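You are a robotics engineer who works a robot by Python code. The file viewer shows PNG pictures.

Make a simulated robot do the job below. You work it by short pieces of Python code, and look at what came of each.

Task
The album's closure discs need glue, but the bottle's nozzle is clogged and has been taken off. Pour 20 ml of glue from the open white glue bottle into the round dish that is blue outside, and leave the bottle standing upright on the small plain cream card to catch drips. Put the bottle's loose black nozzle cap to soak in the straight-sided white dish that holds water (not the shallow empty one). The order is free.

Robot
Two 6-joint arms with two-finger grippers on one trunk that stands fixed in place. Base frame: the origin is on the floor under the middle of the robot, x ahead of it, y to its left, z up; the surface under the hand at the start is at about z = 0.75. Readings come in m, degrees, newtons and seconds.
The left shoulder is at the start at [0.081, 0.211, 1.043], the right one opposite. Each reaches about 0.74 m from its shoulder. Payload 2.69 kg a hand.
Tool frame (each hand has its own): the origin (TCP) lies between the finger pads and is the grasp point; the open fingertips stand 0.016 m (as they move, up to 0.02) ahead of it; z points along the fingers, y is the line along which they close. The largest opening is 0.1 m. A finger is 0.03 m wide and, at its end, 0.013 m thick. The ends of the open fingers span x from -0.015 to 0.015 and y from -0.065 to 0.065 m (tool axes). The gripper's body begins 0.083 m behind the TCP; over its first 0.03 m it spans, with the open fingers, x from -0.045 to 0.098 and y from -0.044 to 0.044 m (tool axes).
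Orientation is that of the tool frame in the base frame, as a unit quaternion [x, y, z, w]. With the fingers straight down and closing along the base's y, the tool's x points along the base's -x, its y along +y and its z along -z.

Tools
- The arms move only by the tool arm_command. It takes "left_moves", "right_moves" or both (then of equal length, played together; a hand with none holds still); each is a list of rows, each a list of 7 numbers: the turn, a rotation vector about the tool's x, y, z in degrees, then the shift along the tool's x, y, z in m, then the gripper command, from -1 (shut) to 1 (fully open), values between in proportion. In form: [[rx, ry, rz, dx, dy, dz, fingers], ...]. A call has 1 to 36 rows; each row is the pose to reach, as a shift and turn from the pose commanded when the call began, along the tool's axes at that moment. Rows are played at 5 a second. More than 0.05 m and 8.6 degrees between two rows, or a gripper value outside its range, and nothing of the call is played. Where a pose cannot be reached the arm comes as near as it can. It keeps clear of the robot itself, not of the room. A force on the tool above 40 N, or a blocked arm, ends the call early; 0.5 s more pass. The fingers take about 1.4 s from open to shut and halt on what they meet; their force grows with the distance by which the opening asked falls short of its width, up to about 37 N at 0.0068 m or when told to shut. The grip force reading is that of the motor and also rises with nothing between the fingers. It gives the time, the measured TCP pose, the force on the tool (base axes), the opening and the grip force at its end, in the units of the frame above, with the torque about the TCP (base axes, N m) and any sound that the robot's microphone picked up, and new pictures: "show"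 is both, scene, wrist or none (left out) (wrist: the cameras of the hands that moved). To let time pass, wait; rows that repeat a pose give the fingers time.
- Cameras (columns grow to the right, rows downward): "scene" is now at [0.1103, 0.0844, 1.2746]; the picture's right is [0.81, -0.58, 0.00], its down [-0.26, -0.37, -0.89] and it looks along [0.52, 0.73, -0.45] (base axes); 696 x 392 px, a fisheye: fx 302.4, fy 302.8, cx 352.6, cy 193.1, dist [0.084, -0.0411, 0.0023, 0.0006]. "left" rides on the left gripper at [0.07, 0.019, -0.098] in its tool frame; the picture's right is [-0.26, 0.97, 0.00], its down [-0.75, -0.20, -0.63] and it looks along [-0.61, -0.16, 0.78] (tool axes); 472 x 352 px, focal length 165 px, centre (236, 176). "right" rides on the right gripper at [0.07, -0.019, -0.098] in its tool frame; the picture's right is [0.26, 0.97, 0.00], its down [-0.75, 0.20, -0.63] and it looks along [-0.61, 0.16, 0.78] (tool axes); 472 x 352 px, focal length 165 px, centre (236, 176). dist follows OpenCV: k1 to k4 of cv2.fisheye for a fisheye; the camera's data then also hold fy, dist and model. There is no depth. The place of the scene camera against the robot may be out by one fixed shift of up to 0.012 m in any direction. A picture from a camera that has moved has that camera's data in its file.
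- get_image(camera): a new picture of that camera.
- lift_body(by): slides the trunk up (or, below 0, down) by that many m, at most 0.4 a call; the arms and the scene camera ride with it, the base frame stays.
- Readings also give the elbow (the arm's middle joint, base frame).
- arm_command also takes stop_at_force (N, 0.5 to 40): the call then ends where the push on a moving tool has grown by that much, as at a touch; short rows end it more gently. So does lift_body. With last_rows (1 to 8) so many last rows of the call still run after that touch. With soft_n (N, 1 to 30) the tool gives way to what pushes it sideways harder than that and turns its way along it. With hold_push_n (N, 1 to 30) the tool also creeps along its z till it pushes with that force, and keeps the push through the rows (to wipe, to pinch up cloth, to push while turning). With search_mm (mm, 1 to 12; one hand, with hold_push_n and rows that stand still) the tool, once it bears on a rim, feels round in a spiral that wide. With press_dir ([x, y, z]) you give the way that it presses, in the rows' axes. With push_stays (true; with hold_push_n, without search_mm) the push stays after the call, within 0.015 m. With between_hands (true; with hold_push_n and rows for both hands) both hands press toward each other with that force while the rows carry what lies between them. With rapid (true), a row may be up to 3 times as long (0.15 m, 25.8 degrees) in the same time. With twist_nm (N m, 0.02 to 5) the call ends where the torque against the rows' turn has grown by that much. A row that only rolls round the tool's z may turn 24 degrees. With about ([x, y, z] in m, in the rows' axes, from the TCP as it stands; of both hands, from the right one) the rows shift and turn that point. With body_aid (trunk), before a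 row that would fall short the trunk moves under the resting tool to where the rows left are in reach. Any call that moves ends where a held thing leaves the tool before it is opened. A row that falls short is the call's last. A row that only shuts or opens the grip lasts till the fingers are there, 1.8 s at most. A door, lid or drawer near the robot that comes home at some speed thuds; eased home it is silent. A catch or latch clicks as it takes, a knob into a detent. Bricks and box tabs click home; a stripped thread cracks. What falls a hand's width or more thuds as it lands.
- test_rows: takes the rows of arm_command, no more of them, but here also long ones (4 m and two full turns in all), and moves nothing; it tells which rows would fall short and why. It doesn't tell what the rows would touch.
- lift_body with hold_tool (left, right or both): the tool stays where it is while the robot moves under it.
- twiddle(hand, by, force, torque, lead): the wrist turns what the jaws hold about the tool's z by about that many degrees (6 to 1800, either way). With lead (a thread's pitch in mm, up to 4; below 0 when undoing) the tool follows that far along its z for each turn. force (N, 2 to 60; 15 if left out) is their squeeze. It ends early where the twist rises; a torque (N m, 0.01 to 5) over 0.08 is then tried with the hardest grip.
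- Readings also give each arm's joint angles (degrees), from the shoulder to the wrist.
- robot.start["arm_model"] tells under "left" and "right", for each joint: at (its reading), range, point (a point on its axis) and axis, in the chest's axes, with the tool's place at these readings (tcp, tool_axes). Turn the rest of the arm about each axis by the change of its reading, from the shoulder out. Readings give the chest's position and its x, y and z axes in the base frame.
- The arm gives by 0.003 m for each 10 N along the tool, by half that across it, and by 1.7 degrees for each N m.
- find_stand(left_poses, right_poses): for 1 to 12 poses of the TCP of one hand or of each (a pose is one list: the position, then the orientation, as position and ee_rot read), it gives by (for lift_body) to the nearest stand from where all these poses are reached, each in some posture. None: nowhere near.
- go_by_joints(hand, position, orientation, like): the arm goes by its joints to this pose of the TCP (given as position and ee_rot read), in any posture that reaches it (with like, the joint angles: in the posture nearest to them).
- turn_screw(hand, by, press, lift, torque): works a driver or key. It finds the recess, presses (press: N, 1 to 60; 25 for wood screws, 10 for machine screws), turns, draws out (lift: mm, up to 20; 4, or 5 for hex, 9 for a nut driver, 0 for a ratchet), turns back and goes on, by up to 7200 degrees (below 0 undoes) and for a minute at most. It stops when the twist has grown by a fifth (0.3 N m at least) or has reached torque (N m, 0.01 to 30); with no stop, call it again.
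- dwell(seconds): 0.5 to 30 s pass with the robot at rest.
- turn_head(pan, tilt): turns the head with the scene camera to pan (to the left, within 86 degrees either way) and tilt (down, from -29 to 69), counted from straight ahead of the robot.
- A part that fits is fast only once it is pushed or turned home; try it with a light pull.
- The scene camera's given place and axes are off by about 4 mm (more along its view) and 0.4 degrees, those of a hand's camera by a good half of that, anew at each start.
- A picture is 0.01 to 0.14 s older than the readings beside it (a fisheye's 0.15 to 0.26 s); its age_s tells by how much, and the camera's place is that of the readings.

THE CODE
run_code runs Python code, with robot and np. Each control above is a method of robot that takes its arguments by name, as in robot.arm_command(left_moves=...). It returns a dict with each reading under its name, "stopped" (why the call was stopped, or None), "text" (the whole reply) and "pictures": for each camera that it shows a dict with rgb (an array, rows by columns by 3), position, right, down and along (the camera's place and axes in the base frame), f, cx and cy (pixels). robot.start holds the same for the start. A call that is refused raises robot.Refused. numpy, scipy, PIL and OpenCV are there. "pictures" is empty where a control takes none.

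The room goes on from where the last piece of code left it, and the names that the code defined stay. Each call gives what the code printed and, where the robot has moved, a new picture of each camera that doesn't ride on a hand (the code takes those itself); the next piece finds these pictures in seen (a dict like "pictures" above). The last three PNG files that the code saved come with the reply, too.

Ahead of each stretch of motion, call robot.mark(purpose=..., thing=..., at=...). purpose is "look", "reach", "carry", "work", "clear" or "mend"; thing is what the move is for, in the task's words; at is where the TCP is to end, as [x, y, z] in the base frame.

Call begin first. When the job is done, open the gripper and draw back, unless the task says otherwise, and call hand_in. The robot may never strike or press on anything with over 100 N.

Request:
begin()

```text
The code runs in /workdir/runs/start0.
time_s: 0.0
left_position: [0.1924, 0.2585, 1.0573]
left_ee_rot: [-0.001, 1.0, 0.0, 0.0]
left_contact_force: [-0.4, 0.1, 0.5]
left_torque: [0.0, 0.0, 0.0]
left_grip_width: 0.1
left_finger_force: 0.0
left_joint angles: [36.8, 128.4, 0.0, 128.5, -37.6, 95.9, -139.9]
left_elbow: [0.0418, 0.4383, 1.2161]
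right_position: [0.4906, 0.095, 1.0105]
right_ee_rot: [0.0, 1.0, 0.001, 0.0]
right_contact_force: [0.2, -0.4, 0.0]
right_torque: [-0.01, 0.01, -0.02]
right_grip_width: 0.1
right_finger_force: 0.0
right_joint angles: [108.7, -5.0, 0.0, 16.7, -154.5, 115.2, -145.7]
right_elbow: [0.3308, -0.0679, 1.138]
trunk travel left (down, up): [-0.597, 0.343]
chest position: [-0.0003, 0.0005, 1.0386]
chest axes: [[1.0, 0.0004, -0.0001], [-0.0004, 1.0, -0.0002], [0.0001, 0.0002, 1.0]]
head pan, tilt: [54.4, 26.8]
at 0 s; pictures: scene
```

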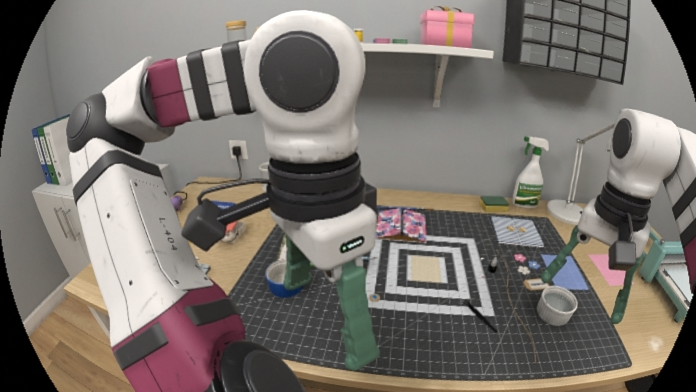

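```python
import numpy as np, cv2
from PIL import Image
print(robot.start.keys())
print(robot.start['text'])
print(robot.start['arm_model'])
def save(p,name,s=2,crop=None):
    im=p['rgb']
    if crop is not None:
        x0,y0,x1,y1=crop; im=im[y0:y1,x0:x1]
    im=cv2.resize(im,None,fx=s,fy=s,interpolation=cv2.INTER_CUBIC)
    Image.fromarray(im).save(name)
pics={}
for c in ['scene','left','right']:
    r=robot.get_image(camera=c)
    p=r['pictures'][c]; pics[c]=p
    print(c,{k:v for k,v in p.items() if k!='rgb'})
    save(p,c+'.png',2.5 if c=='scene' else 3)
```

```text
dict_keys(['stopped', 'text', 'time_s', 'left_position', 'left_ee_rot', 'left_contact_force', 'left_torque', 'left_grip_width', 'left_finger_force', 'left_joint angles', 'left_elbow', 'right_position', 'right_ee_rot', 'right_contact_force', 'right_torque', 'right_grip_width', 'right_finger_force', 'right_joint angles', 'right_elbow', 'trunk travel left (down, up)', 'chest position', 'chest axes', 'head pan, tilt', 'pictures', 'arm_model'])
time_s: 0.0
left_position: [0.1924, 0.2585, 1.0573]
left_ee_rot: [-0.001, 1.0, 0.0, 0.0]
left_contact_force: [-0.4, 0.1, 0.5]
left_torque: [0.0, 0.0, 0.0]
left_grip_width: 0.1
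left_finger_force: 0.0
left_joint angles: [36.8, 128.4, 0.0, 128.5, -37.6, 95.9, -139.9]
left_elbow: [0.0418, 0.4383, 1.2161]
right_position: [0.4906, 0.095, 1.0105]
right_ee_rot: [0.0, 1.0, 0.001, 0.0]
right_contact_force: [0.2, -0.4, 0.0]
right_torque: [-0.01, 0.01, -0.02]
right_grip_width: 0.1
right_finger_force: 0.0
right_joint angles: [108.7, -5.0, 0.0, 16.7, -154.5, 115.2, -145.7]
right_elbow: [0.3308, -0.0679, 1.138]
trunk travel left (down, up): [-0.597, 0.343]
chest position: [-0.0003, 0.0005, 1.0386]
chest axes: [[1.0, 0.0004, -0.0001], [-0.0004, 1.0, -0.0002], [0.0001, 0.0002, 1.0]]
head pan, tilt: [54.4, 26.8]
{'left': {'at': [36.76, 128.39, 0.0, 128.54, -37.59, 95.91, -139.93], 'range': [[-66.0, 170.0], [-23.0, 147.0], [0.0, 0.0], [2.0, 144.0], [-164.0, 164.0], [-115.0, 115.0], [-172.0, 172.0]], 'point': [[0.0699, 0.1478, 0.0001], [0.0812, 0.2109, 0.0037], [0.0626, 0.2804, 0.0514], [0.041, 0.4376, 0.1784], [0.1074, 0.4037, 0.2078], [0.1927, 0.2577, 0.2243], [0.1927, 0.2577, 0.1693]], 'axis': [[0.0, -0.9553, -0.2957], [0.8011, -0.177, 0.5718], [0.0, 0.0, 0.0], [0.5581, 0.5663, -0.6065], [-0.7614, 0.64, -0.1031], [0.6434, 0.7655, 0.0003], [-0.0002, -0.0002, 1.0]], 'slides': [False, False, False, False, False, False, False], 'tcp': [0.1927, 0.2578, 0.0193], 'tool_axes': [[-1.0, -0.0005, -0.0002], [-0.0005, 1.0, 0.0002], [0.0002, 0.0002, -1.0]]}, 'right': {'at': [108.71, -4.96, 0.0, 16.72, -154.51, 115.16, -145.72], 'range': [[-66.0, 170.0], [-23.0, 147.0], [0.0, 0.0], [2.0, 144.0], [-164.0, 164.0], [-115.0, 115.0], [-172.0, 172.0]], 'point': [[0.0699, -0.1482, 0.0], [0.0879, -0.205, 0.024], [0.1635, -0.1664, 0.0389], [0.3314, -0.0685, 0.0985], [0.4031, -0.0339, 0.1081], [0.4907, 0.0946, 0.1762], [0.4907, 0.0947, 0.1212]], 'axis': [[0.0, -0.9554, 0.2953], [0.3209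, -0.2797, -0.9049], [0.0, 0.0, 0.0], [0.3571, -0.8491, 0.3891], [0.7478, 0.5095, 0.4256], [-0.5632, 0.8263, 0.0003], [0.0002, 0.0005, -1.0]], 'slides': [False, False, False, False, False, False, False], 'tcp': [0.4908, 0.0947, -0.0288], 'tool_axes': [[-1.0, 0.0, -0.0002], [0.0, 1.0, 0.0005], [0.0002, 0.0005, -1.0]]}}
scene {'position': array([0.1103, 0.0844, 1.2746]), 'right': array([ 0.8135, -0.5816,  0.    ]), 'down': array([-0.2624, -0.3671, -0.8924]), 'along': array([ 0.519 ,  0.7259, -0.4512]), 'f': 302.4, 'cx': 352.6, 'cy': 193.1, 'fy': 302.8, 'dist': array([ 0.084 , -0.0411,  0.0023,  0.0006]), 'model': 'fisheye', 'age_s': 0.225}
left {'position': array([0.1238, 0.2785, 1.1563]), 'right': array([ 0.2579,  0.9662, -0.0022]), 'down': array([ 0.7508, -0.1991,  0.6298]), 'along': array([ 0.608 , -0.1641, -0.7767]), 'f': 164.7, 'cx': 236.0, 'cy': 176.0, 'age_s': 0.114}
right {'position': array([0.4209, 0.0769, 1.1067]), 'right': array([-2.561e-01,  9.667e-01,  6.000e-04]), 'down': array([0.7509, 0.1985, 0.6299]), 'along': array([ 0.6088,  0.1617, -0.7767]), 'f': 164.7, 'cx': 236.0, 'cy': 176.0, 'age_s': 0.121}
at 0 s; pictures: scene.png, left.png, right.png
```

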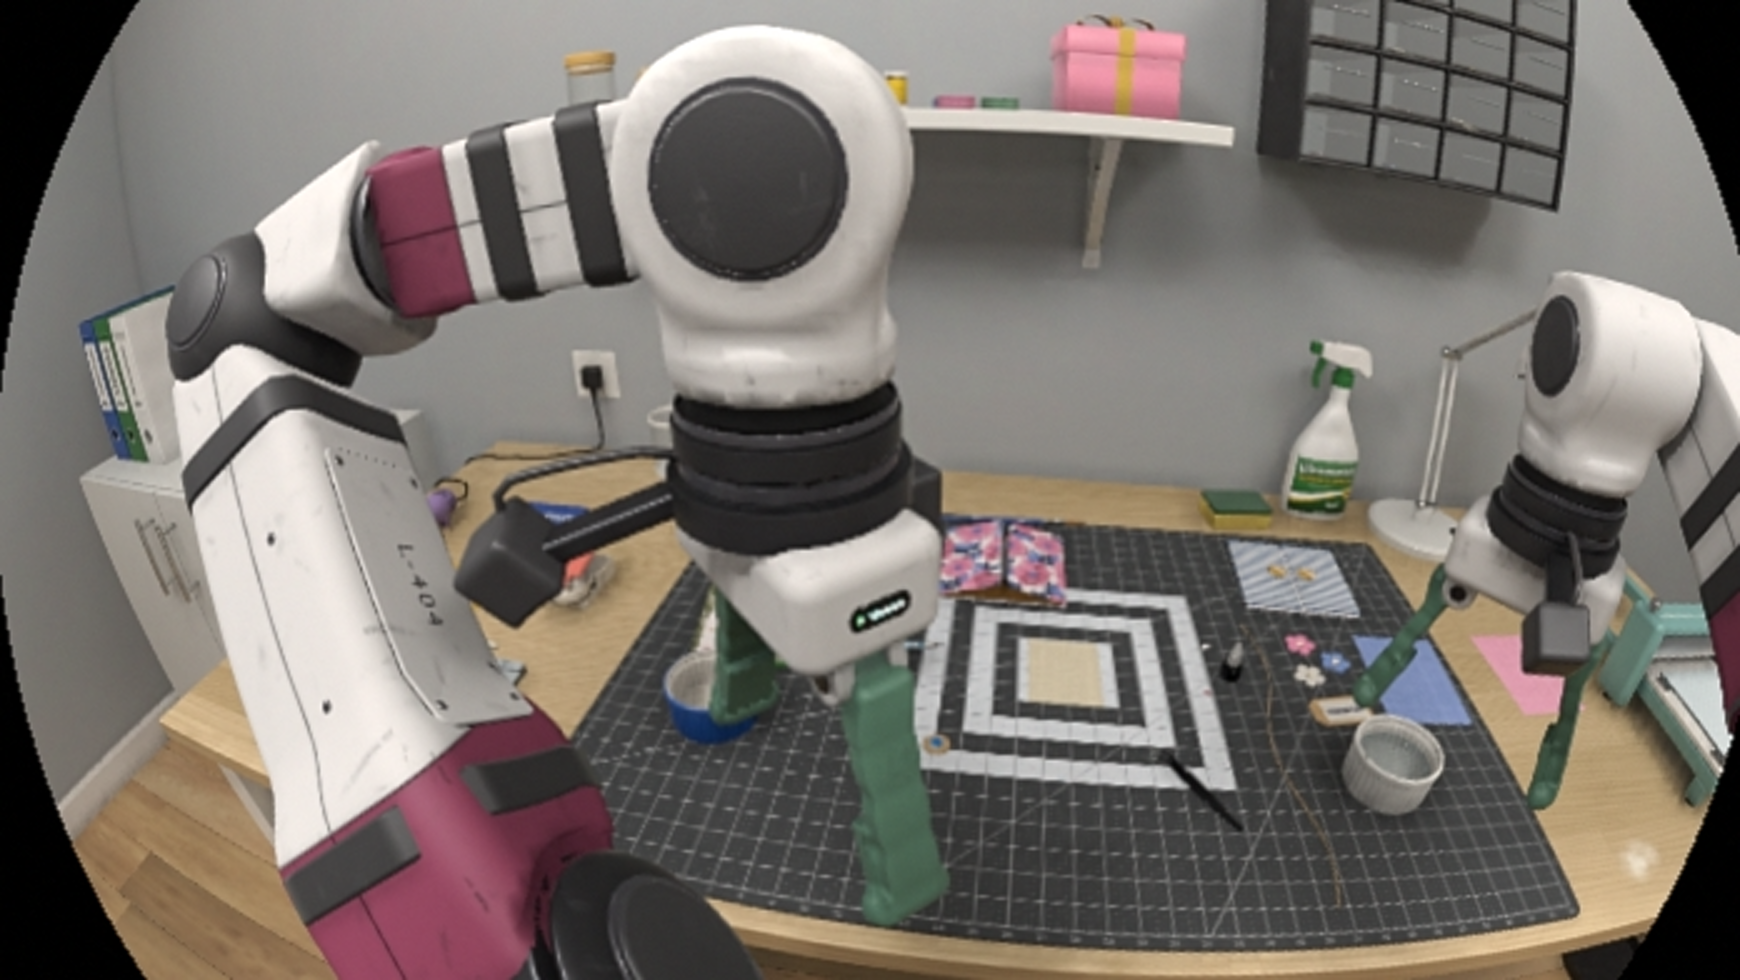

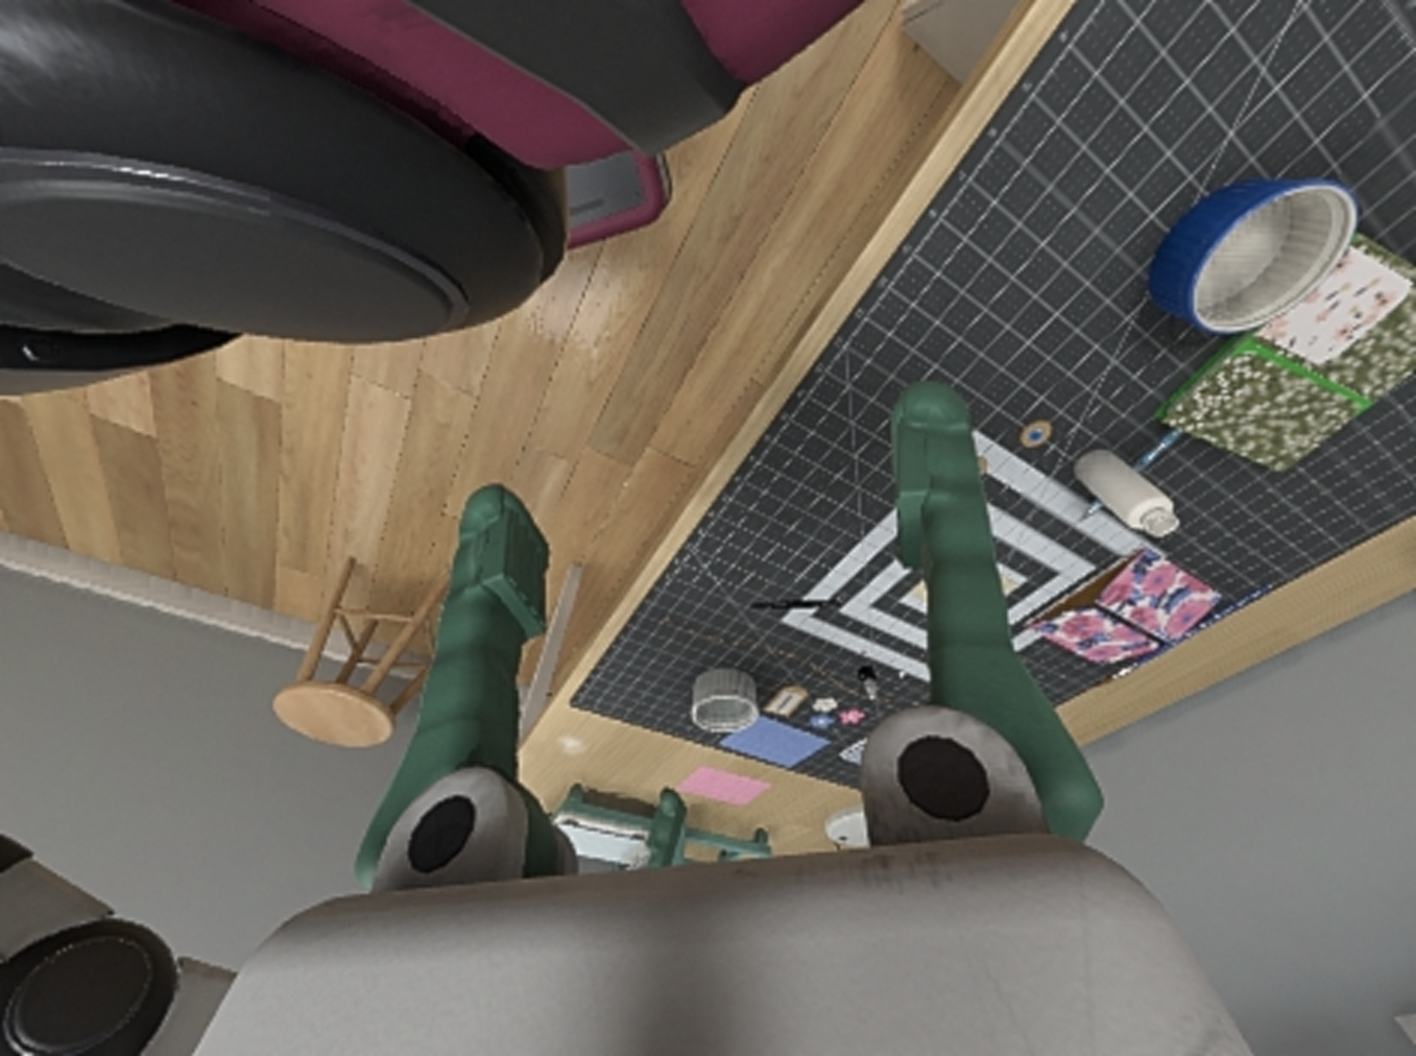

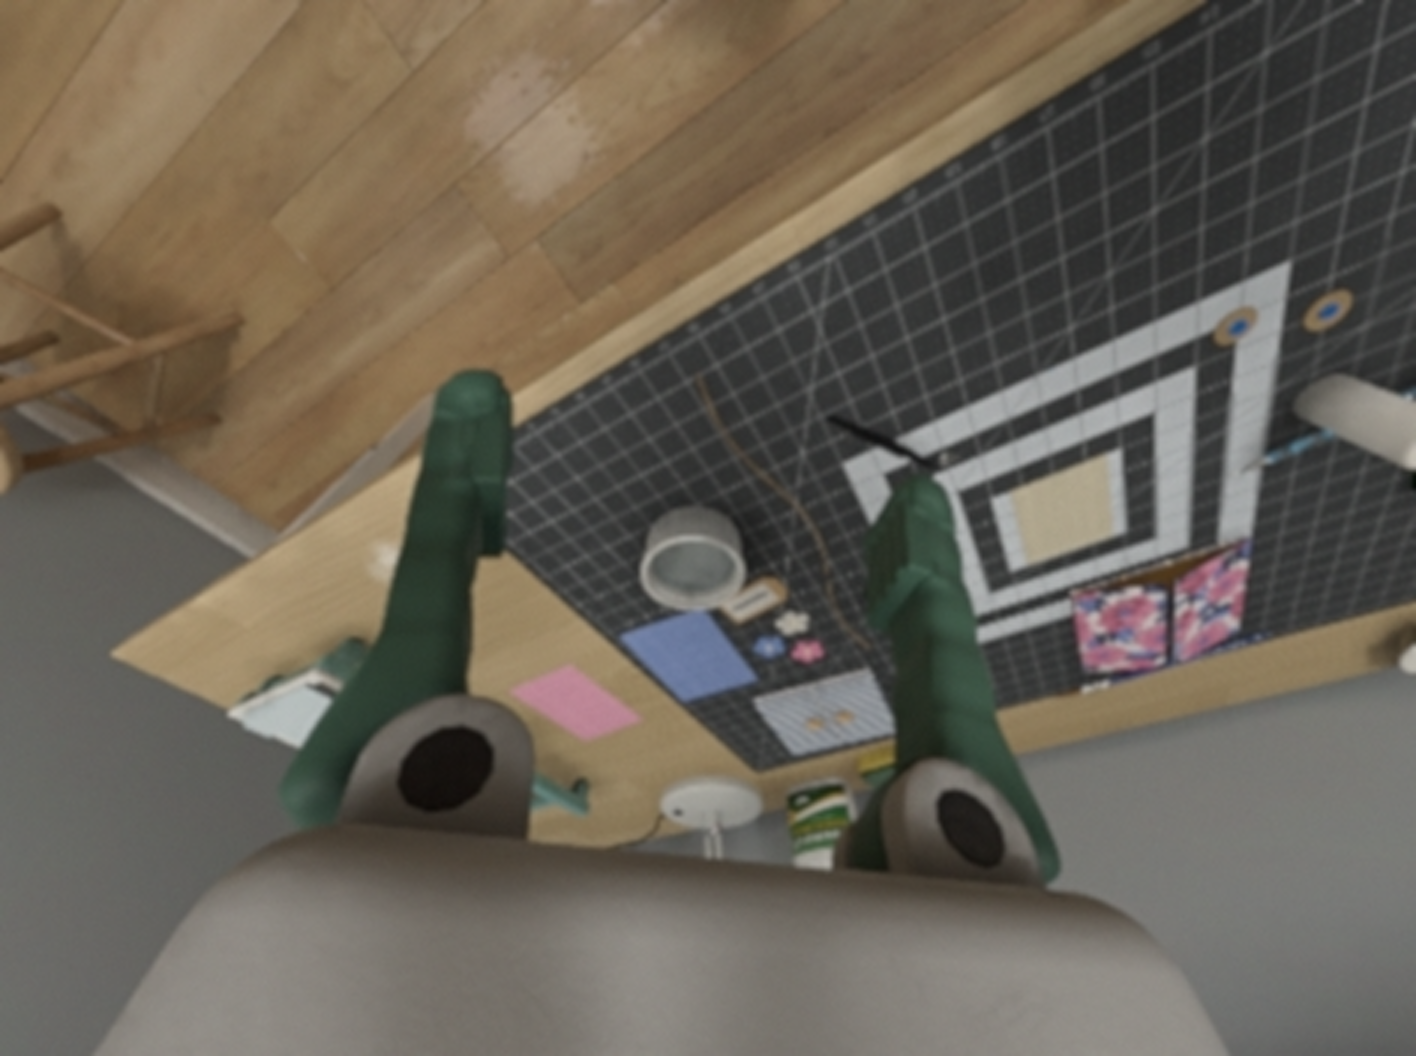

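```python
from scipy.spatial.transform import Rotation as Rot
def camR(p): return np.stack([p['right'],p['down'],p['along']],1)
def project(p,P):
    P=np.atleast_2d(np.asarray(P,float)); q=(P-p['position'])@camR(p)
    if p.get('model')=='fisheye':
        r=np.hypot(q[:,0],q[:,1]); th=np.arctan2(r,q[:,2]); k=p['dist']
        td=th*(1+k[0]*th**2+k[1]*th**4+k[2]*th**6+k[3]*th**8)
        s=td/np.maximum(r,1e-9)
        return np.stack([p['cx']+p['f']*q[:,0]*s,p['cy']+p['fy']*q[:,1]*s],1)
    z=np.where(q[:,2]>1e-4,q[:,2],1e-4)
    return np.stack([p['cx']+p['f']*q[:,0]/z,p['cy']+p['f']*q[:,1]/z],1)
def ray(p,u,v):
    if p.get('model')=='fisheye':
        x=(u-p['cx'])/p['f']; y=(v-p['cy'])/p['fy']; td=np.hypot(x,y); k=p['dist']; th=td
        for i in range(30):
            f=th*(1+k[0]*th**2+k[1]*th**4+k[2]*th**6+k[3]*th**8)-td
            df=1+3*k[0]*th**2+5*k[1]*th**4+7*k[2]*th**6+9*k[3]*th**8
            th-=f/df
        d=np.array([x/td*np.sin(th),y/td*np.sin(th),np.cos(th)])
    else:
        d=np.array([(u-p['cx'])/p['f'],(v-p['cy'])/p['f'],1.])
    d=camR(p)@d
    return d/np.linalg.norm(d)
def onplane(p,u,v,z=0.752):
    d=ray(p,u,v); t=(z-p['position'][2])/d[2]; return p['position']+t*d
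def tri(obs):
    A=np.zeros((3,3));b=np.zeros(3)
    for p,u,v in obs:
        d=ray(p,u,v); M=np.eye(3)-np.outer(d,d); A+=M; b+=M@p['position']
    X=np.linalg.solve(A,b)
    return X,[np.round(project(p,X)[0]-[u,v],1) for p,u,v in obs]
def topdown(p,x0,x1,y0,y1,z=0.752,res=0.001,grid=0.05):
    xs=np.arange(x1,x0,-res); ys=np.arange(y1,y0,-res)
    X,Y=np.meshgrid(xs,ys,indexing='ij')
    uv=project(p,np.stack([X.ravel(),Y.ravel(),np.full(X.size,z)],1)).astype(np.float32)
    im=cv2.remap(p['rgb'],uv[:,0].reshape(X.shape),uv[:,1].reshape(X.shape),cv2.INTER_CUBIC).copy()
    if grid:
        for x in np.arange(np.ceil(x0/grid)*grid,x1,grid):
            r=int(round((x1-x)/res)); cv2.line(im,(0,r),(12,r),(255,255,0),1); cv2.putText(im,'%.2f'%x,(14,r+4),0,0.4,(255,255,0),1)
        for y in np.arange(np.ceil(y0/grid)*grid,y1,grid):
            c=int(round((y1-y)/res)); cv2.line(im,(c,0),(c,12),(255,255,0),1); cv2.putText(im,'%.2f'%y,(c-14,24),0,0.4,(255,255,0),1)
            for x in np.arange(np.ceil(x0/grid)*grid,x1,grid):
                r=int(round((x1-x)/res)); cv2.circle(im,(c,r),1,(255,0,0),-1)
    return im
for c in pics:
    Image.fromarray(topdown(pics[c],-0.15,0.95,-0.15,1.0)).save('td_'+c+'.png')
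pics0=dict(pics)
```

```text
at 0 s; pictures: td_scene.png, td_left.png, td_right.png
```

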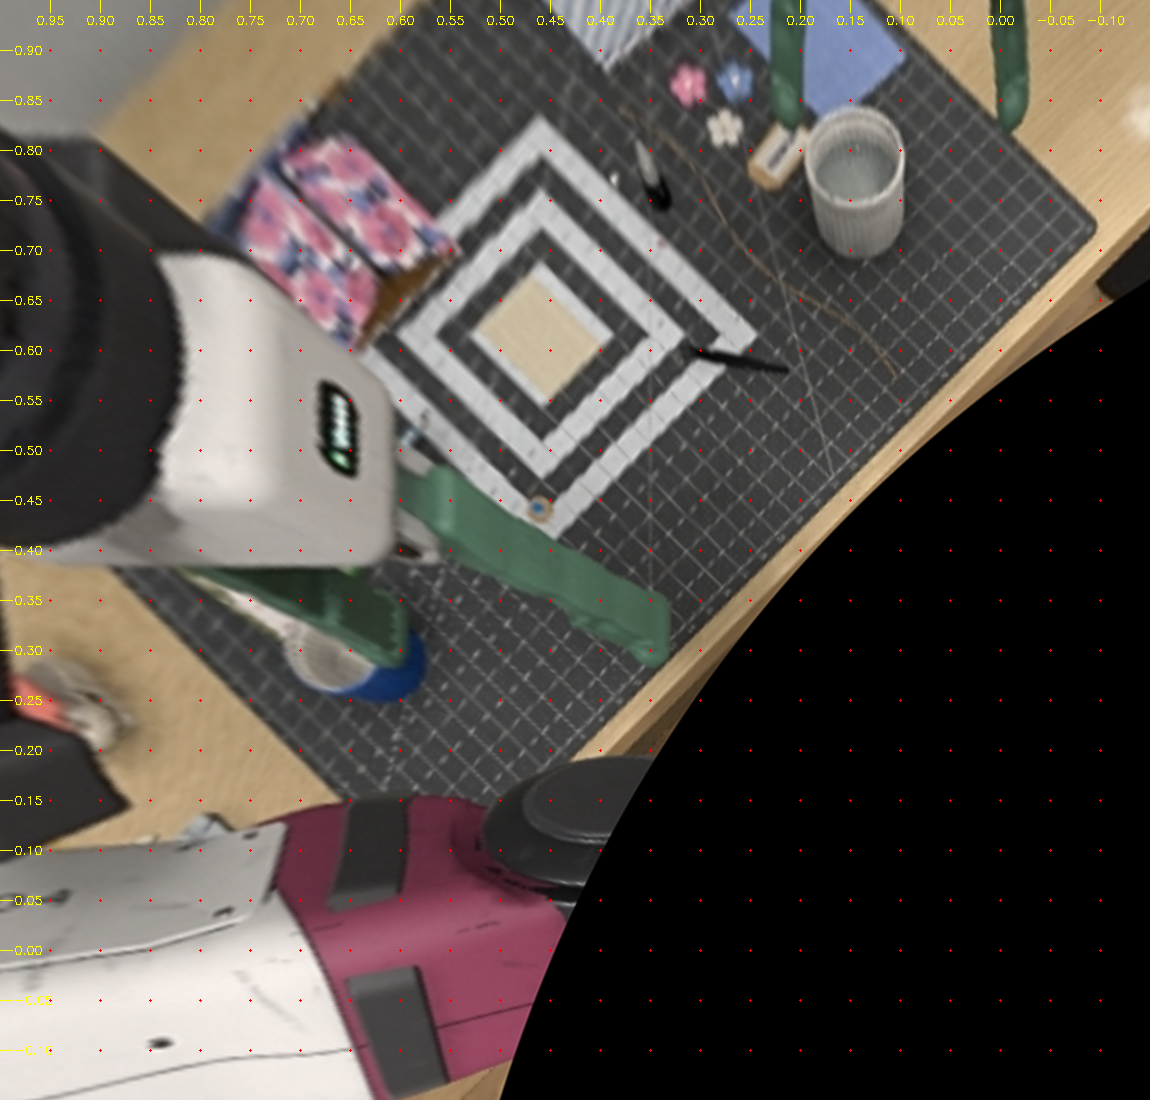

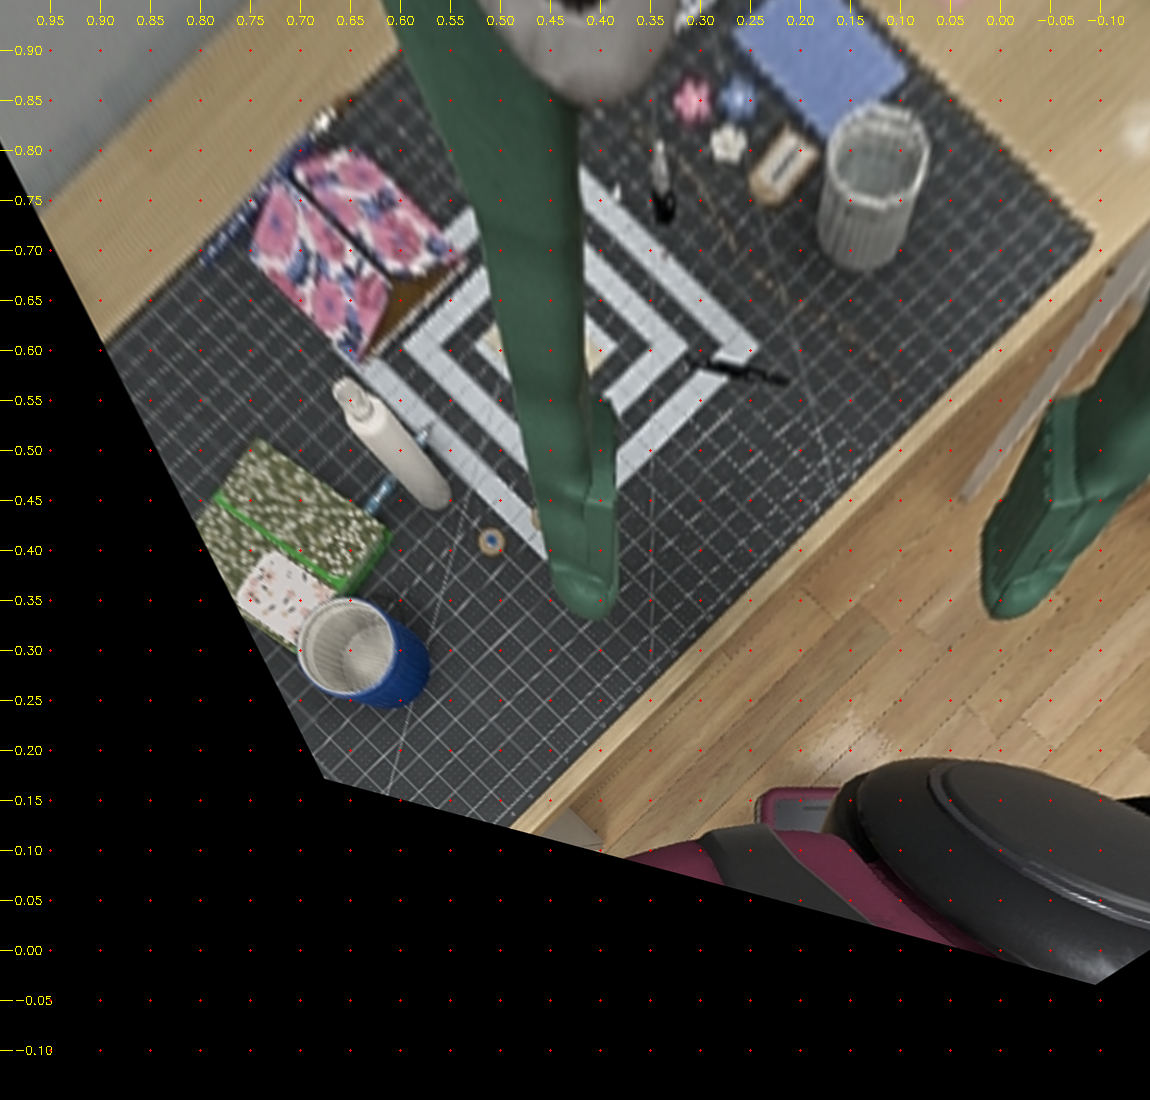

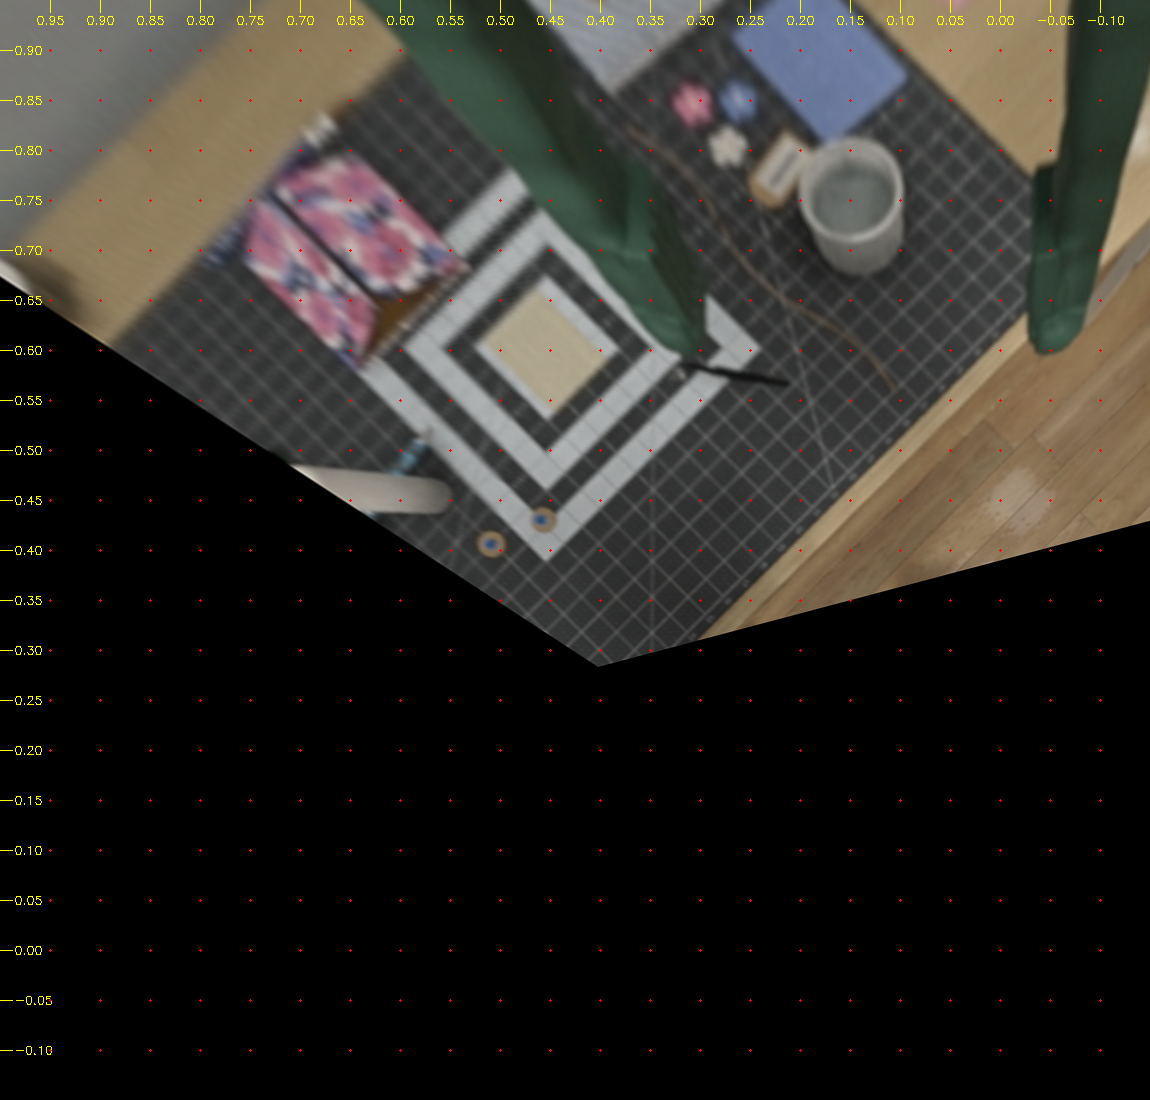

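```python
def avg_pic(c,n=6):
    ps=[robot.get_image(camera=c)['pictures'][c] for i in range(n)]
    p=dict(ps[-1]); p['rgb']=np.mean([q['rgb'].astype(float) for q in ps],0).round().astype(np.uint8); return p
def zoom(p,crop,s=10,step=10,gain=1.0,marks=None):
    x0,y0,x1,y1=crop; im=p['rgb'][y0:y1,x0:x1]
    if gain!=1: im=(255*(im/255.)**(1/gain)).astype(np.uint8)
    im=cv2.resize(im,None,fx=s,fy=s,interpolation=cv2.INTER_CUBIC).copy()
    for u in range(int(np.ceil(x0/step)*step),x1,step):
        c=int((u-x0+0.5)*s); cv2.line(im,(c,0),(c,8),(255,255,0),1); cv2.putText(im,str(u),(c-10,20),0,0.4,(255,255,0),1)
        for v in range(int(np.ceil(y0/step)*step),y1,step):
            cv2.circle(im,(c,int((v-y0+0.5)*s)),1,(255,0,0),-1)
    for v in range(int(np.ceil(y0/step)*step),y1,step):
        r=int((v-y0+0.5)*s); cv2.line(im,(0,r),(8,r),(255,255,0),1); cv2.putText(im,str(v),(10,r+4),0,0.4,(255,255,0),1)
    if marks is not None:
        for u,v in marks:
            cv2.circle(im,(int((u-x0+0.5)*s),int((v-y0+0.5)*s)),1,(0,255,0),-1)
    return im
def tile(ims,name):
    h=max(i.shape[0] for i in ims)
    Image.fromarray(np.concatenate([np.pad(i,((0,h-i.shape[0]),(0,4),(0,0))) for i in ims],1)).save(name)
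pics0={c:avg_pic(c) for c in ['scene','left','right']}
tile([zoom(pics0['left'],(345,135,405,190),14),zoom(pics0['left'],(375,50,460,120),10)],'a.png')
tile([zoom(pics0['scene'],(475,245,515,285),16,gain=1.6),zoom(pics0['left'],(275,210,305,245),18,gain=1.6)],'b.png')
tile([zoom(pics0['scene'],(525,275,590,335),12),zoom(pics0['right'],(420,110,472,170),12)],'c.png')
```

```text
at 0 s; pictures: a.png, b.png, c.png
```

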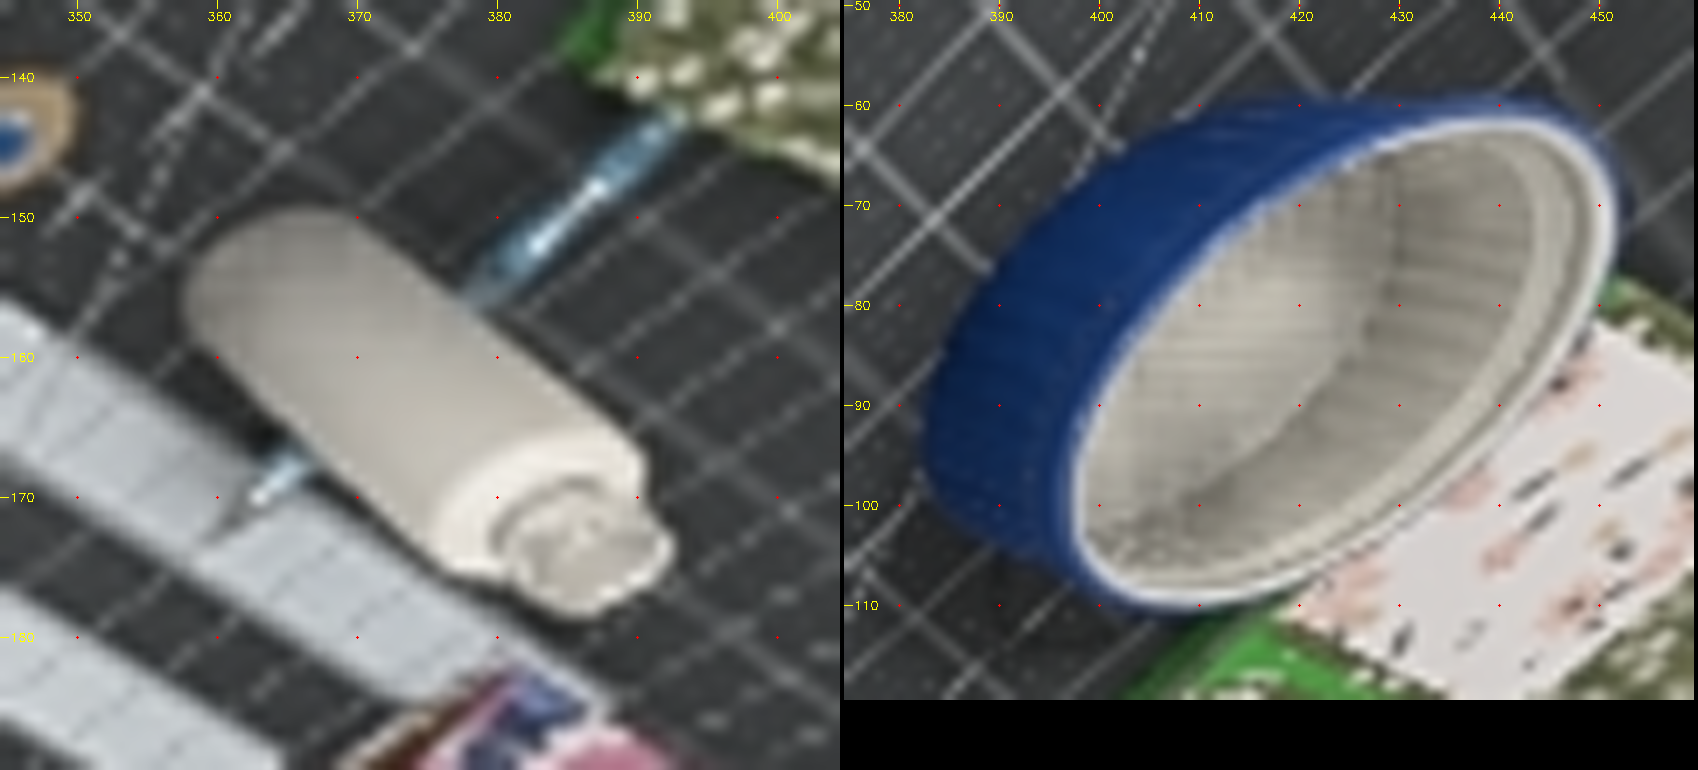

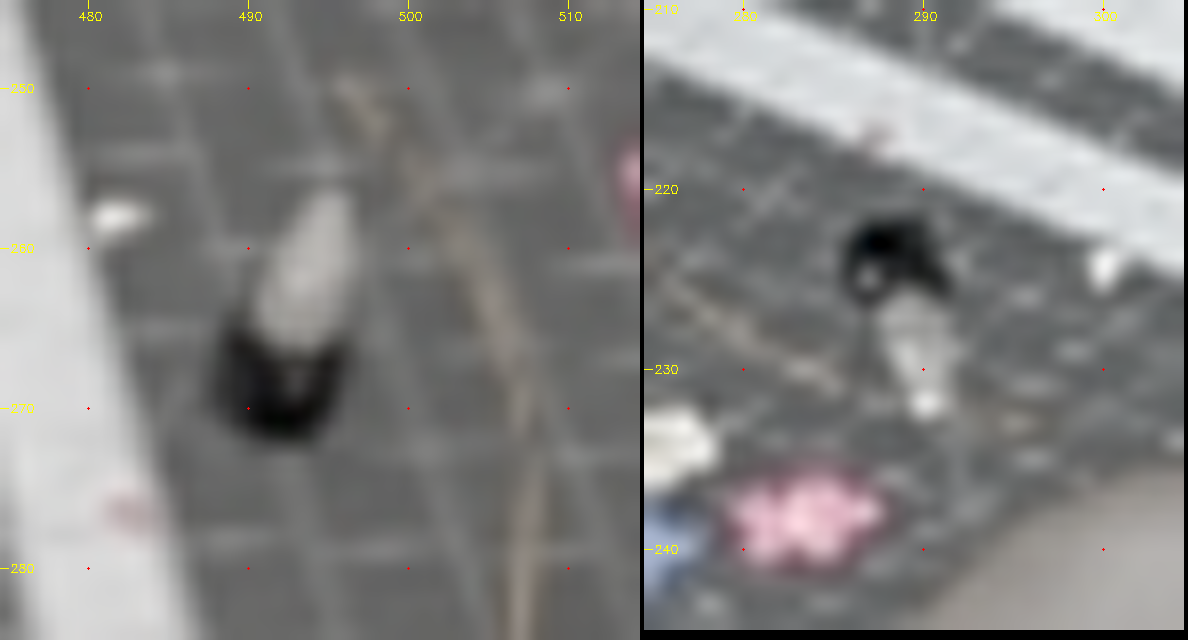

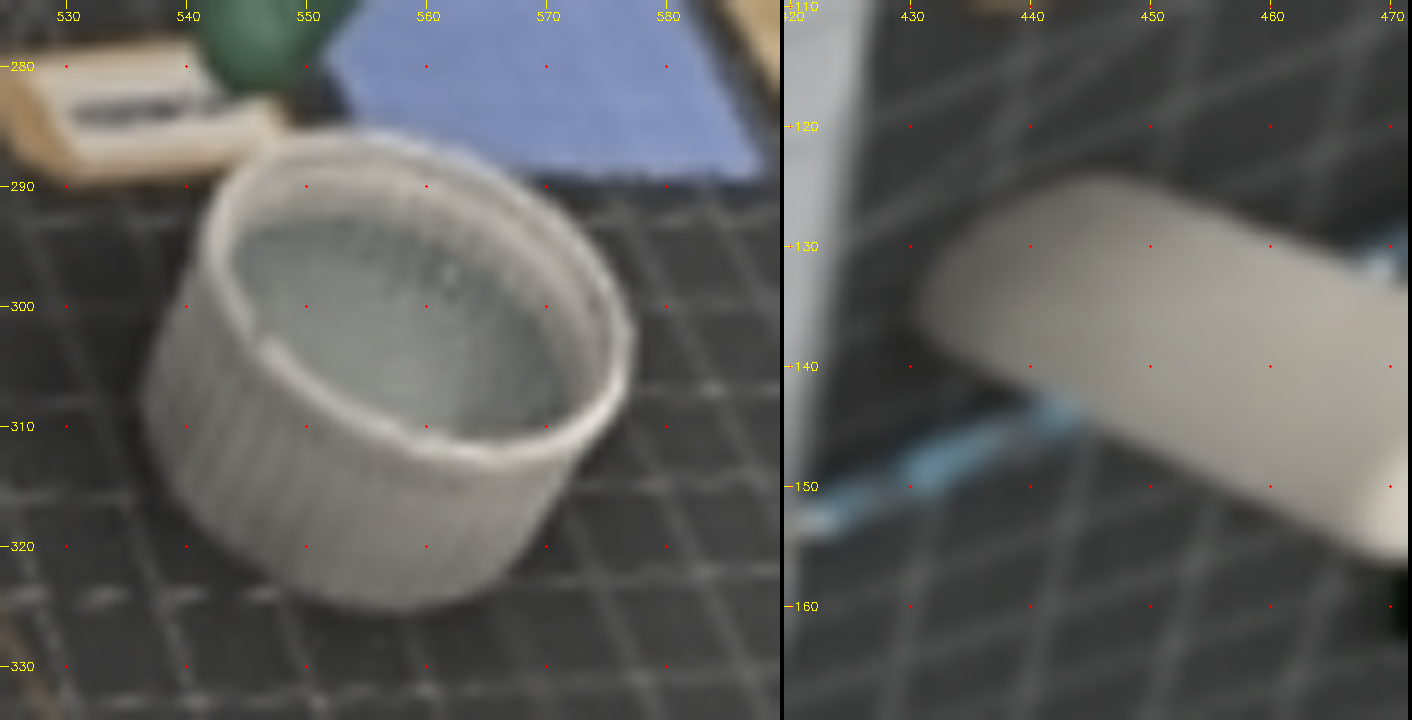

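```python
S,L,Rr=pics0['scene'],pics0['left'],pics0['right']
def frompix(p,c,r,z=0.752): return project(p,[0.95-r*0.001,1.0-c*0.001,z])[0]
feats={'flowerpink':[(688,85),(692,100),(693,104)],'flowerwhite':[(725,128),(728,145),(729,146)],'cornerR':[(758,334),(761,349),(762,349)],'cornerL2':[(398,334),(402,345),(403,347)],'innerL':[(470,334),(475,345),(475,347)],'innerR':[(614,334),(617,347),(619,348)]}
for k,v in feats.items():
    obs=[(p,*frompix(p,*cr)) for p,cr in zip([S,L,Rr],v)]
    print(k,tri(obs), 'LR',tri(obs[1:])[0].round(4))
print('disc',tri([(L,*frompix(L,491,541)),(Rr,*frompix(Rr,491,544))]))
print('captip',tri([(S,495.2,257),(L,290.3,232)]))
from scipy.optimize import least_squares
AM=robot.start['arm_model']
def fk(q,hand='left',chest=np.array([0,0,1.0386]),allp=False):
    m=AM[hand]; T=np.eye(4); pts=[]
    for i in range(7):
        pt=np.array(m['point'][i]); pts.append((T@np.r_[pt,1])[:3]+chest)
        if i==2: continue
        a=np.array(m['axis'][i]); a/=np.linalg.norm(a)
        R=Rot.from_rotvec(a*np.radians(q[i]-m['at'][i])).as_matrix()
        M=np.eye(4); M[:3,:3]=R; M[:3,3]=pt-R@pt; T=T@M
    p=(T@np.r_[m['tcp'],1])[:3]+chest; R=T[:3,:3]@np.array(m['tool_axes']).T
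    return (p,R,pts) if allp else (p,R)
print(fk(robot.start['left_joint angles'],allp=True))
print(fk([0,0,0,0,0,0,0],allp=True))
```

```text
flowerpink (array([0.8485624 , 0.30763601, 0.75542829]), [array([-1. ,  2.1]), array([0.1, 0.5]), array([0. , 1.3])]) LR [0.8464 0.3074 0.7529]
flowerwhite (array([0.80699899, 0.27172776, 0.75444512]), [array([-1.2,  2.3]), array([0.1, 0.8]), array([-0. ,  1.2])]) LR [0.8053 0.2717 0.7514]
cornerR (array([0.60206935, 0.23835447, 0.75637116]), [array([-1.5,  2.8]), array([0. , 1.1]), array([0.3, 1.3])]) LR [0.6017 0.2387 0.751 ]
cornerL2 (array([0.60430584, 0.59501143, 0.75590205]), [array([-1.3,  1.5]), array([-0.2,  0.8]), array([0.1, 1.1])]) LR [0.603  0.5967 0.7529]
innerL (array([0.60380405, 0.52270196, 0.75650371]), [array([-1.2,  1.7]), array([-0. ,  0.8]), array([0.2, 1.1])]) LR [0.6026 0.5237 0.7535]
innerR (array([0.60422731, 0.38166031, 0.75490116]), [array([-1.5,  2.2]), array([-0.1,  0.9]), array([0.2, 1.4])]) LR [0.6031 0.3827 0.751 ]
disc (array([0.406421  , 0.50687987, 0.75458468]), [array([-0.2, -0.2]), array([0.2, 0.3])])
captip (array([0.7476385 , 0.33741026, 0.79109299]), [array([-0.1,  1.9]), array([0.8, 1.1])])
(array([0.19289466, 0.25778942, 1.05811224]), array([[-9.99998039e-01, -1.35833957e-03,  1.53845489e-03],
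       [-1.35842579e-03,  9.99999222e-01, -2.90985962e-05],
       [-1.53831411e-03, -3.10883533e-05, -9.99998856e-01]]), [array([0.0699, 0.1478, 1.0387]), array([0.08121062, 0.21089767, 1.04230754]), array([0.06258475, 0.28039298, 1.09000427]), array([0.04091288, 0.43757754, 1.21701114]), array([0.10729142, 0.40370592, 1.24649219]), array([0.19262034, 0.25773642, 1.26311208]), array([0.19269396, 0.25772381, 1.20811213])])
(array([0.06998403, 0.26908583, 0.31066867]), array([[-1.00000011e+00, -1.50735819e-04,  1.94356279e-04],
       [-1.50734878e-04,  1.00000011e+00,  2.10652859e-04],
       [-1.94288055e-04,  2.10723586e-04, -9.99999999e-01]]), [array([0.0699, 0.1478, 1.0387]), array([0.06984477, 0.2120048 , 1.0387308 ]), array([0.0699268 , 0.2119725 , 0.95240877]), array([0.09743794, 0.21206583, 0.75103715]), array([0.06997406, 0.212049  , 0.67574927]), array([0.06997282, 0.26895714, 0.51566866]), array([0.06998485, 0.26898423, 0.46066867])])
at 0 s; pictures: none, as the robot has not moved
```

```python
def gray(im): return cv2.cvtColor(im,cv2.COLOR_RGB2GRAY).astype(np.float32)
def match(pa,pb,X,half=0.025,srch=0.03,z=0.752):
    a=gray(topdown(pa,X[0]-half,X[0]+half,X[1]-half,X[1]+half,z,0.0005,None))
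    h=half+srch
    b=gray(topdown(pb,X[0]-h,X[0]+h,X[1]-h,X[1]+h,z,0.0005,None))
    r=cv2.matchTemplate(b,a,cv2.TM_CCOEFF_NORMED); _,mx,_,loc=cv2.minMaxLoc(r)
    return np.array([X[0]+srch-loc[1]*0.0005,X[1]+srch-loc[0]*0.0005,z]),mx
F=[]
for X in [(0.848,0.307),(0.805,0.272),(0.602,0.245),(0.603,0.585),(0.603,0.52),(0.603,0.39),(0.535,0.45),(0.47,0.455),(0.665,0.455),(0.57,0.215),(0.875,0.10)]:
    X=np.r_[X,0.752]; Xs,m=match(Rr,S,X,0.02,0.025); Xl,ml=match(Rr,L,X,0.02,0.01)
    print(X,(Xs-X).round(4),round(m,2),(Xl-X).round(4),round(ml,2))
    if m>0.85: F.append((X+np.array([0.0007,0,0]),project(S,Xs)[0]))
def corr(p,x):
    q=dict(p); R=Rot.from_rotvec(x[3:6]).as_matrix(); M=camR(p)@R
    q['position']=p['position']+x[:3]; q['right'],q['down'],q['along']=M.T; return q
def res(x):
    q=corr(S,x); return np.r_[np.concatenate([project(q,X)[0]-uv for X,uv in F])/0.4,x[:3]/0.008,x[3:]/0.006]
sol=least_squares(res,np.zeros(6)); SC=sol.x; print(SC.round(4),np.abs(sol.fun).max())
S2=corr(S,SC)
def circle(c,r,z,n=60):
    t=np.linspace(0,2*np.pi,n,endpoint=False); return np.stack([c[0]+r*np.cos(t),c[1]+r*np.sin(t),np.full(n,z)],1)
def fitcirc(p,pts,z):
    P=np.array([onplane(p,u,v,z) for u,v in pts])[:,:2]
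    s=least_squares(lambda x:np.linalg.norm(P-x[:2],axis=1)-x[2],np.r_[P.mean(0),0.03]); return s.x.round(4),np.abs(s.fun).max().round(4)
zp=lambda pts,x0,y0,s,off=0:[((a-off)/s+x0-0.5,b/s+y0-0.5) for a,b in pts]
print('bottle base L',fitcirc(L,zp([(186,320),(183,280),(215,235),(260,213),(310,208),(345,217)],345,135,14),0.753))
print('bottle base R',fitcirc(Rr,zp([(930,345),(913,305),(950,245),(1010,200),(1070,175),(1120,175)],420,110,12,784),0.753))
for z in [0.84,0.85,0.86,0.87]:
    print(z,'mouth',fitcirc(L,zp([(515,575),(545,610),(590,617),(640,595),(674,550),(650,510),(600,505),(545,530)],345,135,14),z),'shoulder',fitcirc(L,zp([(432,545),(435,500),(490,450),(560,428),(620,437),(645,470)],345,135,14),z))
print('blue base',fitcirc(L,zp([(1000,560),(945,510),(922,430),(945,340),(1010,250),(1090,180),(1170,125),(1260,98)],375,50,10,844),0.754))
rimL=zp([(1058,500),(1080,580),(1170,615),(1290,595),(1420,520),(1540,400),(1615,270),(1620,180),(1570,115),(1480,103),(1350,135),(1220,215),(1110,350)],375,50,10,844)
for z in [0.79,0.795,0.80,0.805]: print(z,'blue rim',fitcirc(L,rimL,z))
print('white base',fitcirc(S2,zp([(143,410),(170,490),(240,565),(330,603),(420,608),(490,580)],525,275,12),0.754))
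for z in [0.79,0.80,0.81]: print(z,'white rim',fitcirc(S2,zp([(197,240),(230,165),(320,130),(430,145),(540,200),(610,280),(633,350),(600,430),(500,468),(380,440),(270,370)],525,275,12),z))
print('captip',tri([(S2,495.2,257),(L,290.3,232)]))
print('cap base',onplane(S2,492,272),onplane(L,288,221.5))
```

```text
[0.848 0.307 0.752] [0.0195 0.004  0.    ] 0.98 [0.0035 0.     0.    ] 0.96
[0.805 0.272 0.752] [0.0185 0.003  0.    ] 0.98 [0.003 0.    0.   ] 0.96
[0.602 0.245 0.752] [0.014  0.0025 0.    ] 0.99 [0.0025 0.     0.    ] 0.98
[0.603 0.585 0.752] [0.012 0.007 0.   ] 0.99 [0.0015 0.002  0.    ] 0.97
[0.603 0.52  0.752] [0.0125 0.0055 0.    ] 0.99 [0.0015 0.0015 0.    ] 0.98
[0.603 0.39  0.752] [0.0135 0.005  0.    ] 0.99 [0.002 0.001 0.   ] 0.99
[0.535 0.45  0.752] [0.012 0.005 0.   ] 0.99 [-0.01  0.01  0.  ] -0.28
[0.47  0.455 0.752] [0.011  0.0045 0.    ] 0.99 [0.0075 0.01   0.    ] 0.45
[0.665 0.455 0.752] [0.014  0.0055 0.    ] 0.99 [0.01 0.01 0.  ] 0.73
[0.57  0.215 0.752] [0.013  0.0005 0.    ] 0.93 [0.002 0.    0.   ] 0.94
[0.875 0.1   0.752] [0.0215 0.     0.    ] 0.98 [ 0.0035 -0.0005  0.    ] 0.97
[-0.0029  0.0009 -0.007  -0.0009 -0.0002  0.005 ] 0.8796282863123137
bottle base L (array([0.4541, 0.5634, 0.0156]), np.float64(0.0008))
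bottle base R (array([0.454 , 0.5642, 0.0177]), np.float64(0.0002))
0.84 mouth (array([0.4619, 0.5704, 0.0131]), np.float64(0.0018)) shoulder (array([0.4442, 0.5559, 0.016 ]), np.float64(0.0008))
0.85 mouth (array([0.4512, 0.5611, 0.0127]), np.float64(0.0017)) shoulder (array([0.4341, 0.5471, 0.0155]), np.float64(0.0008))
0.86 mouth (array([0.4405, 0.5519, 0.0123]), np.float64(0.0017)) shoulder (array([0.4239, 0.5383, 0.015 ]), np.float64(0.0008))
0.87 mouth (array([0.4298, 0.5427, 0.0119]), np.float64(0.0016)) shoulder (array([0.4138, 0.5296, 0.0145]), np.float64(0.0008))
blue base (array([0.2849, 0.6132, 0.0442]), np.float64(0.0016))
0.79 blue rim (array([0.2865, 0.6183, 0.0462]), np.float64(0.0019))
0.795 blue rim (array([0.2842, 0.6137, 0.0455]), np.float64(0.0019))
0.8 blue rim (array([0.282 , 0.609 , 0.0449]), np.float64(0.0019))
0.805 blue rim (array([0.2798, 0.6044, 0.0443]), np.float64(0.0019))
white base (array([0.7144, 0.1401, 0.041 ]), np.float64(0.0006))
0.79 white rim (array([0.7257, 0.1413, 0.046 ]), np.float64(0.0008))
0.8 white rim (array([0.7128, 0.1401, 0.0451]), np.float64(0.0008))
0.81 white rim (array([0.6998, 0.139 , 0.0441]), np.float64(0.0008))
captip (array([0.73174525, 0.33430619, 0.79572378]), [array([0. , 0.2]), array([0.1, 0.1])])
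cap base [0.72729044 0.3286114  0.752     ] [0.72471042 0.33608952 0.752     ]
at 0 s; pictures: none, as the robot has not moved
```

```python
r=robot.get_image(camera='left'); print(r.keys(), r['text'])
r=robot.dwell(seconds=2); print(r['text']); print({k:v for k,v in r.items() if 'force' in k or 'torque' in k})
```

```text
dict_keys(['stopped', 'text', 'taken', 'pictures']) taken
time_s: 2.0
left_position: [0.1925, 0.2587, 1.0571]
left_ee_rot: [-0.001, 1.0, 0.0, 0.0]
left_contact_force: [-0.5, -0.2, -0.8]
left_mean force: [0.17, 0.02, 0.21]
left_torque: [0.0, -0.01, 0.0]
left_grip_width: 0.1
left_finger_force: 0.1
left_joint angles: [36.8, 128.2, 0.0, 128.5, -37.7, 96.0, -139.8]
left_elbow: [0.0417, 0.4359, 1.216]
right_position: [0.4907, 0.0951, 1.0103]
right_ee_rot: [0.0, 1.0, 0.001, 0.0]
right_contact_force: [0.3, 0.0, 0.0]
right_mean force: [-0.14, -0.02, -0.05]
right_torque: [-0.01, 0.01, -0.02]
right_grip_width: 0.1
right_finger_force: 0.0
right_joint angles: [108.9, -5.0, 0.0, 16.3, -154.5, 114.9, -145.8]
right_elbow: [0.3279, -0.069, 1.1378]
trunk travel left (down, up): [-0.597, 0.343]
chest position: [-0.0003, 0.0005, 1.0386]
chest axes: [[1.0, 0.0, -0.0001], [0.0, 1.0, -0.0002], [0.0001, 0.0002, 1.0]]
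head pan, tilt: [54.4, 26.8]
{'left_contact_force': [-0.5, -0.2, -0.8], 'left_mean force': [0.17, 0.02, 0.21], 'left_torque': [0.0, -0.01, 0.0], 'left_finger_force': 0.1, 'right_contact_force': [0.3, 0.0, 0.0], 'right_mean force': [-0.14, -0.02, -0.05], 'right_torque': [-0.01, 0.01, -0.02], 'right_finger_force': 0.0}
at 2 s; pictures: scene
```

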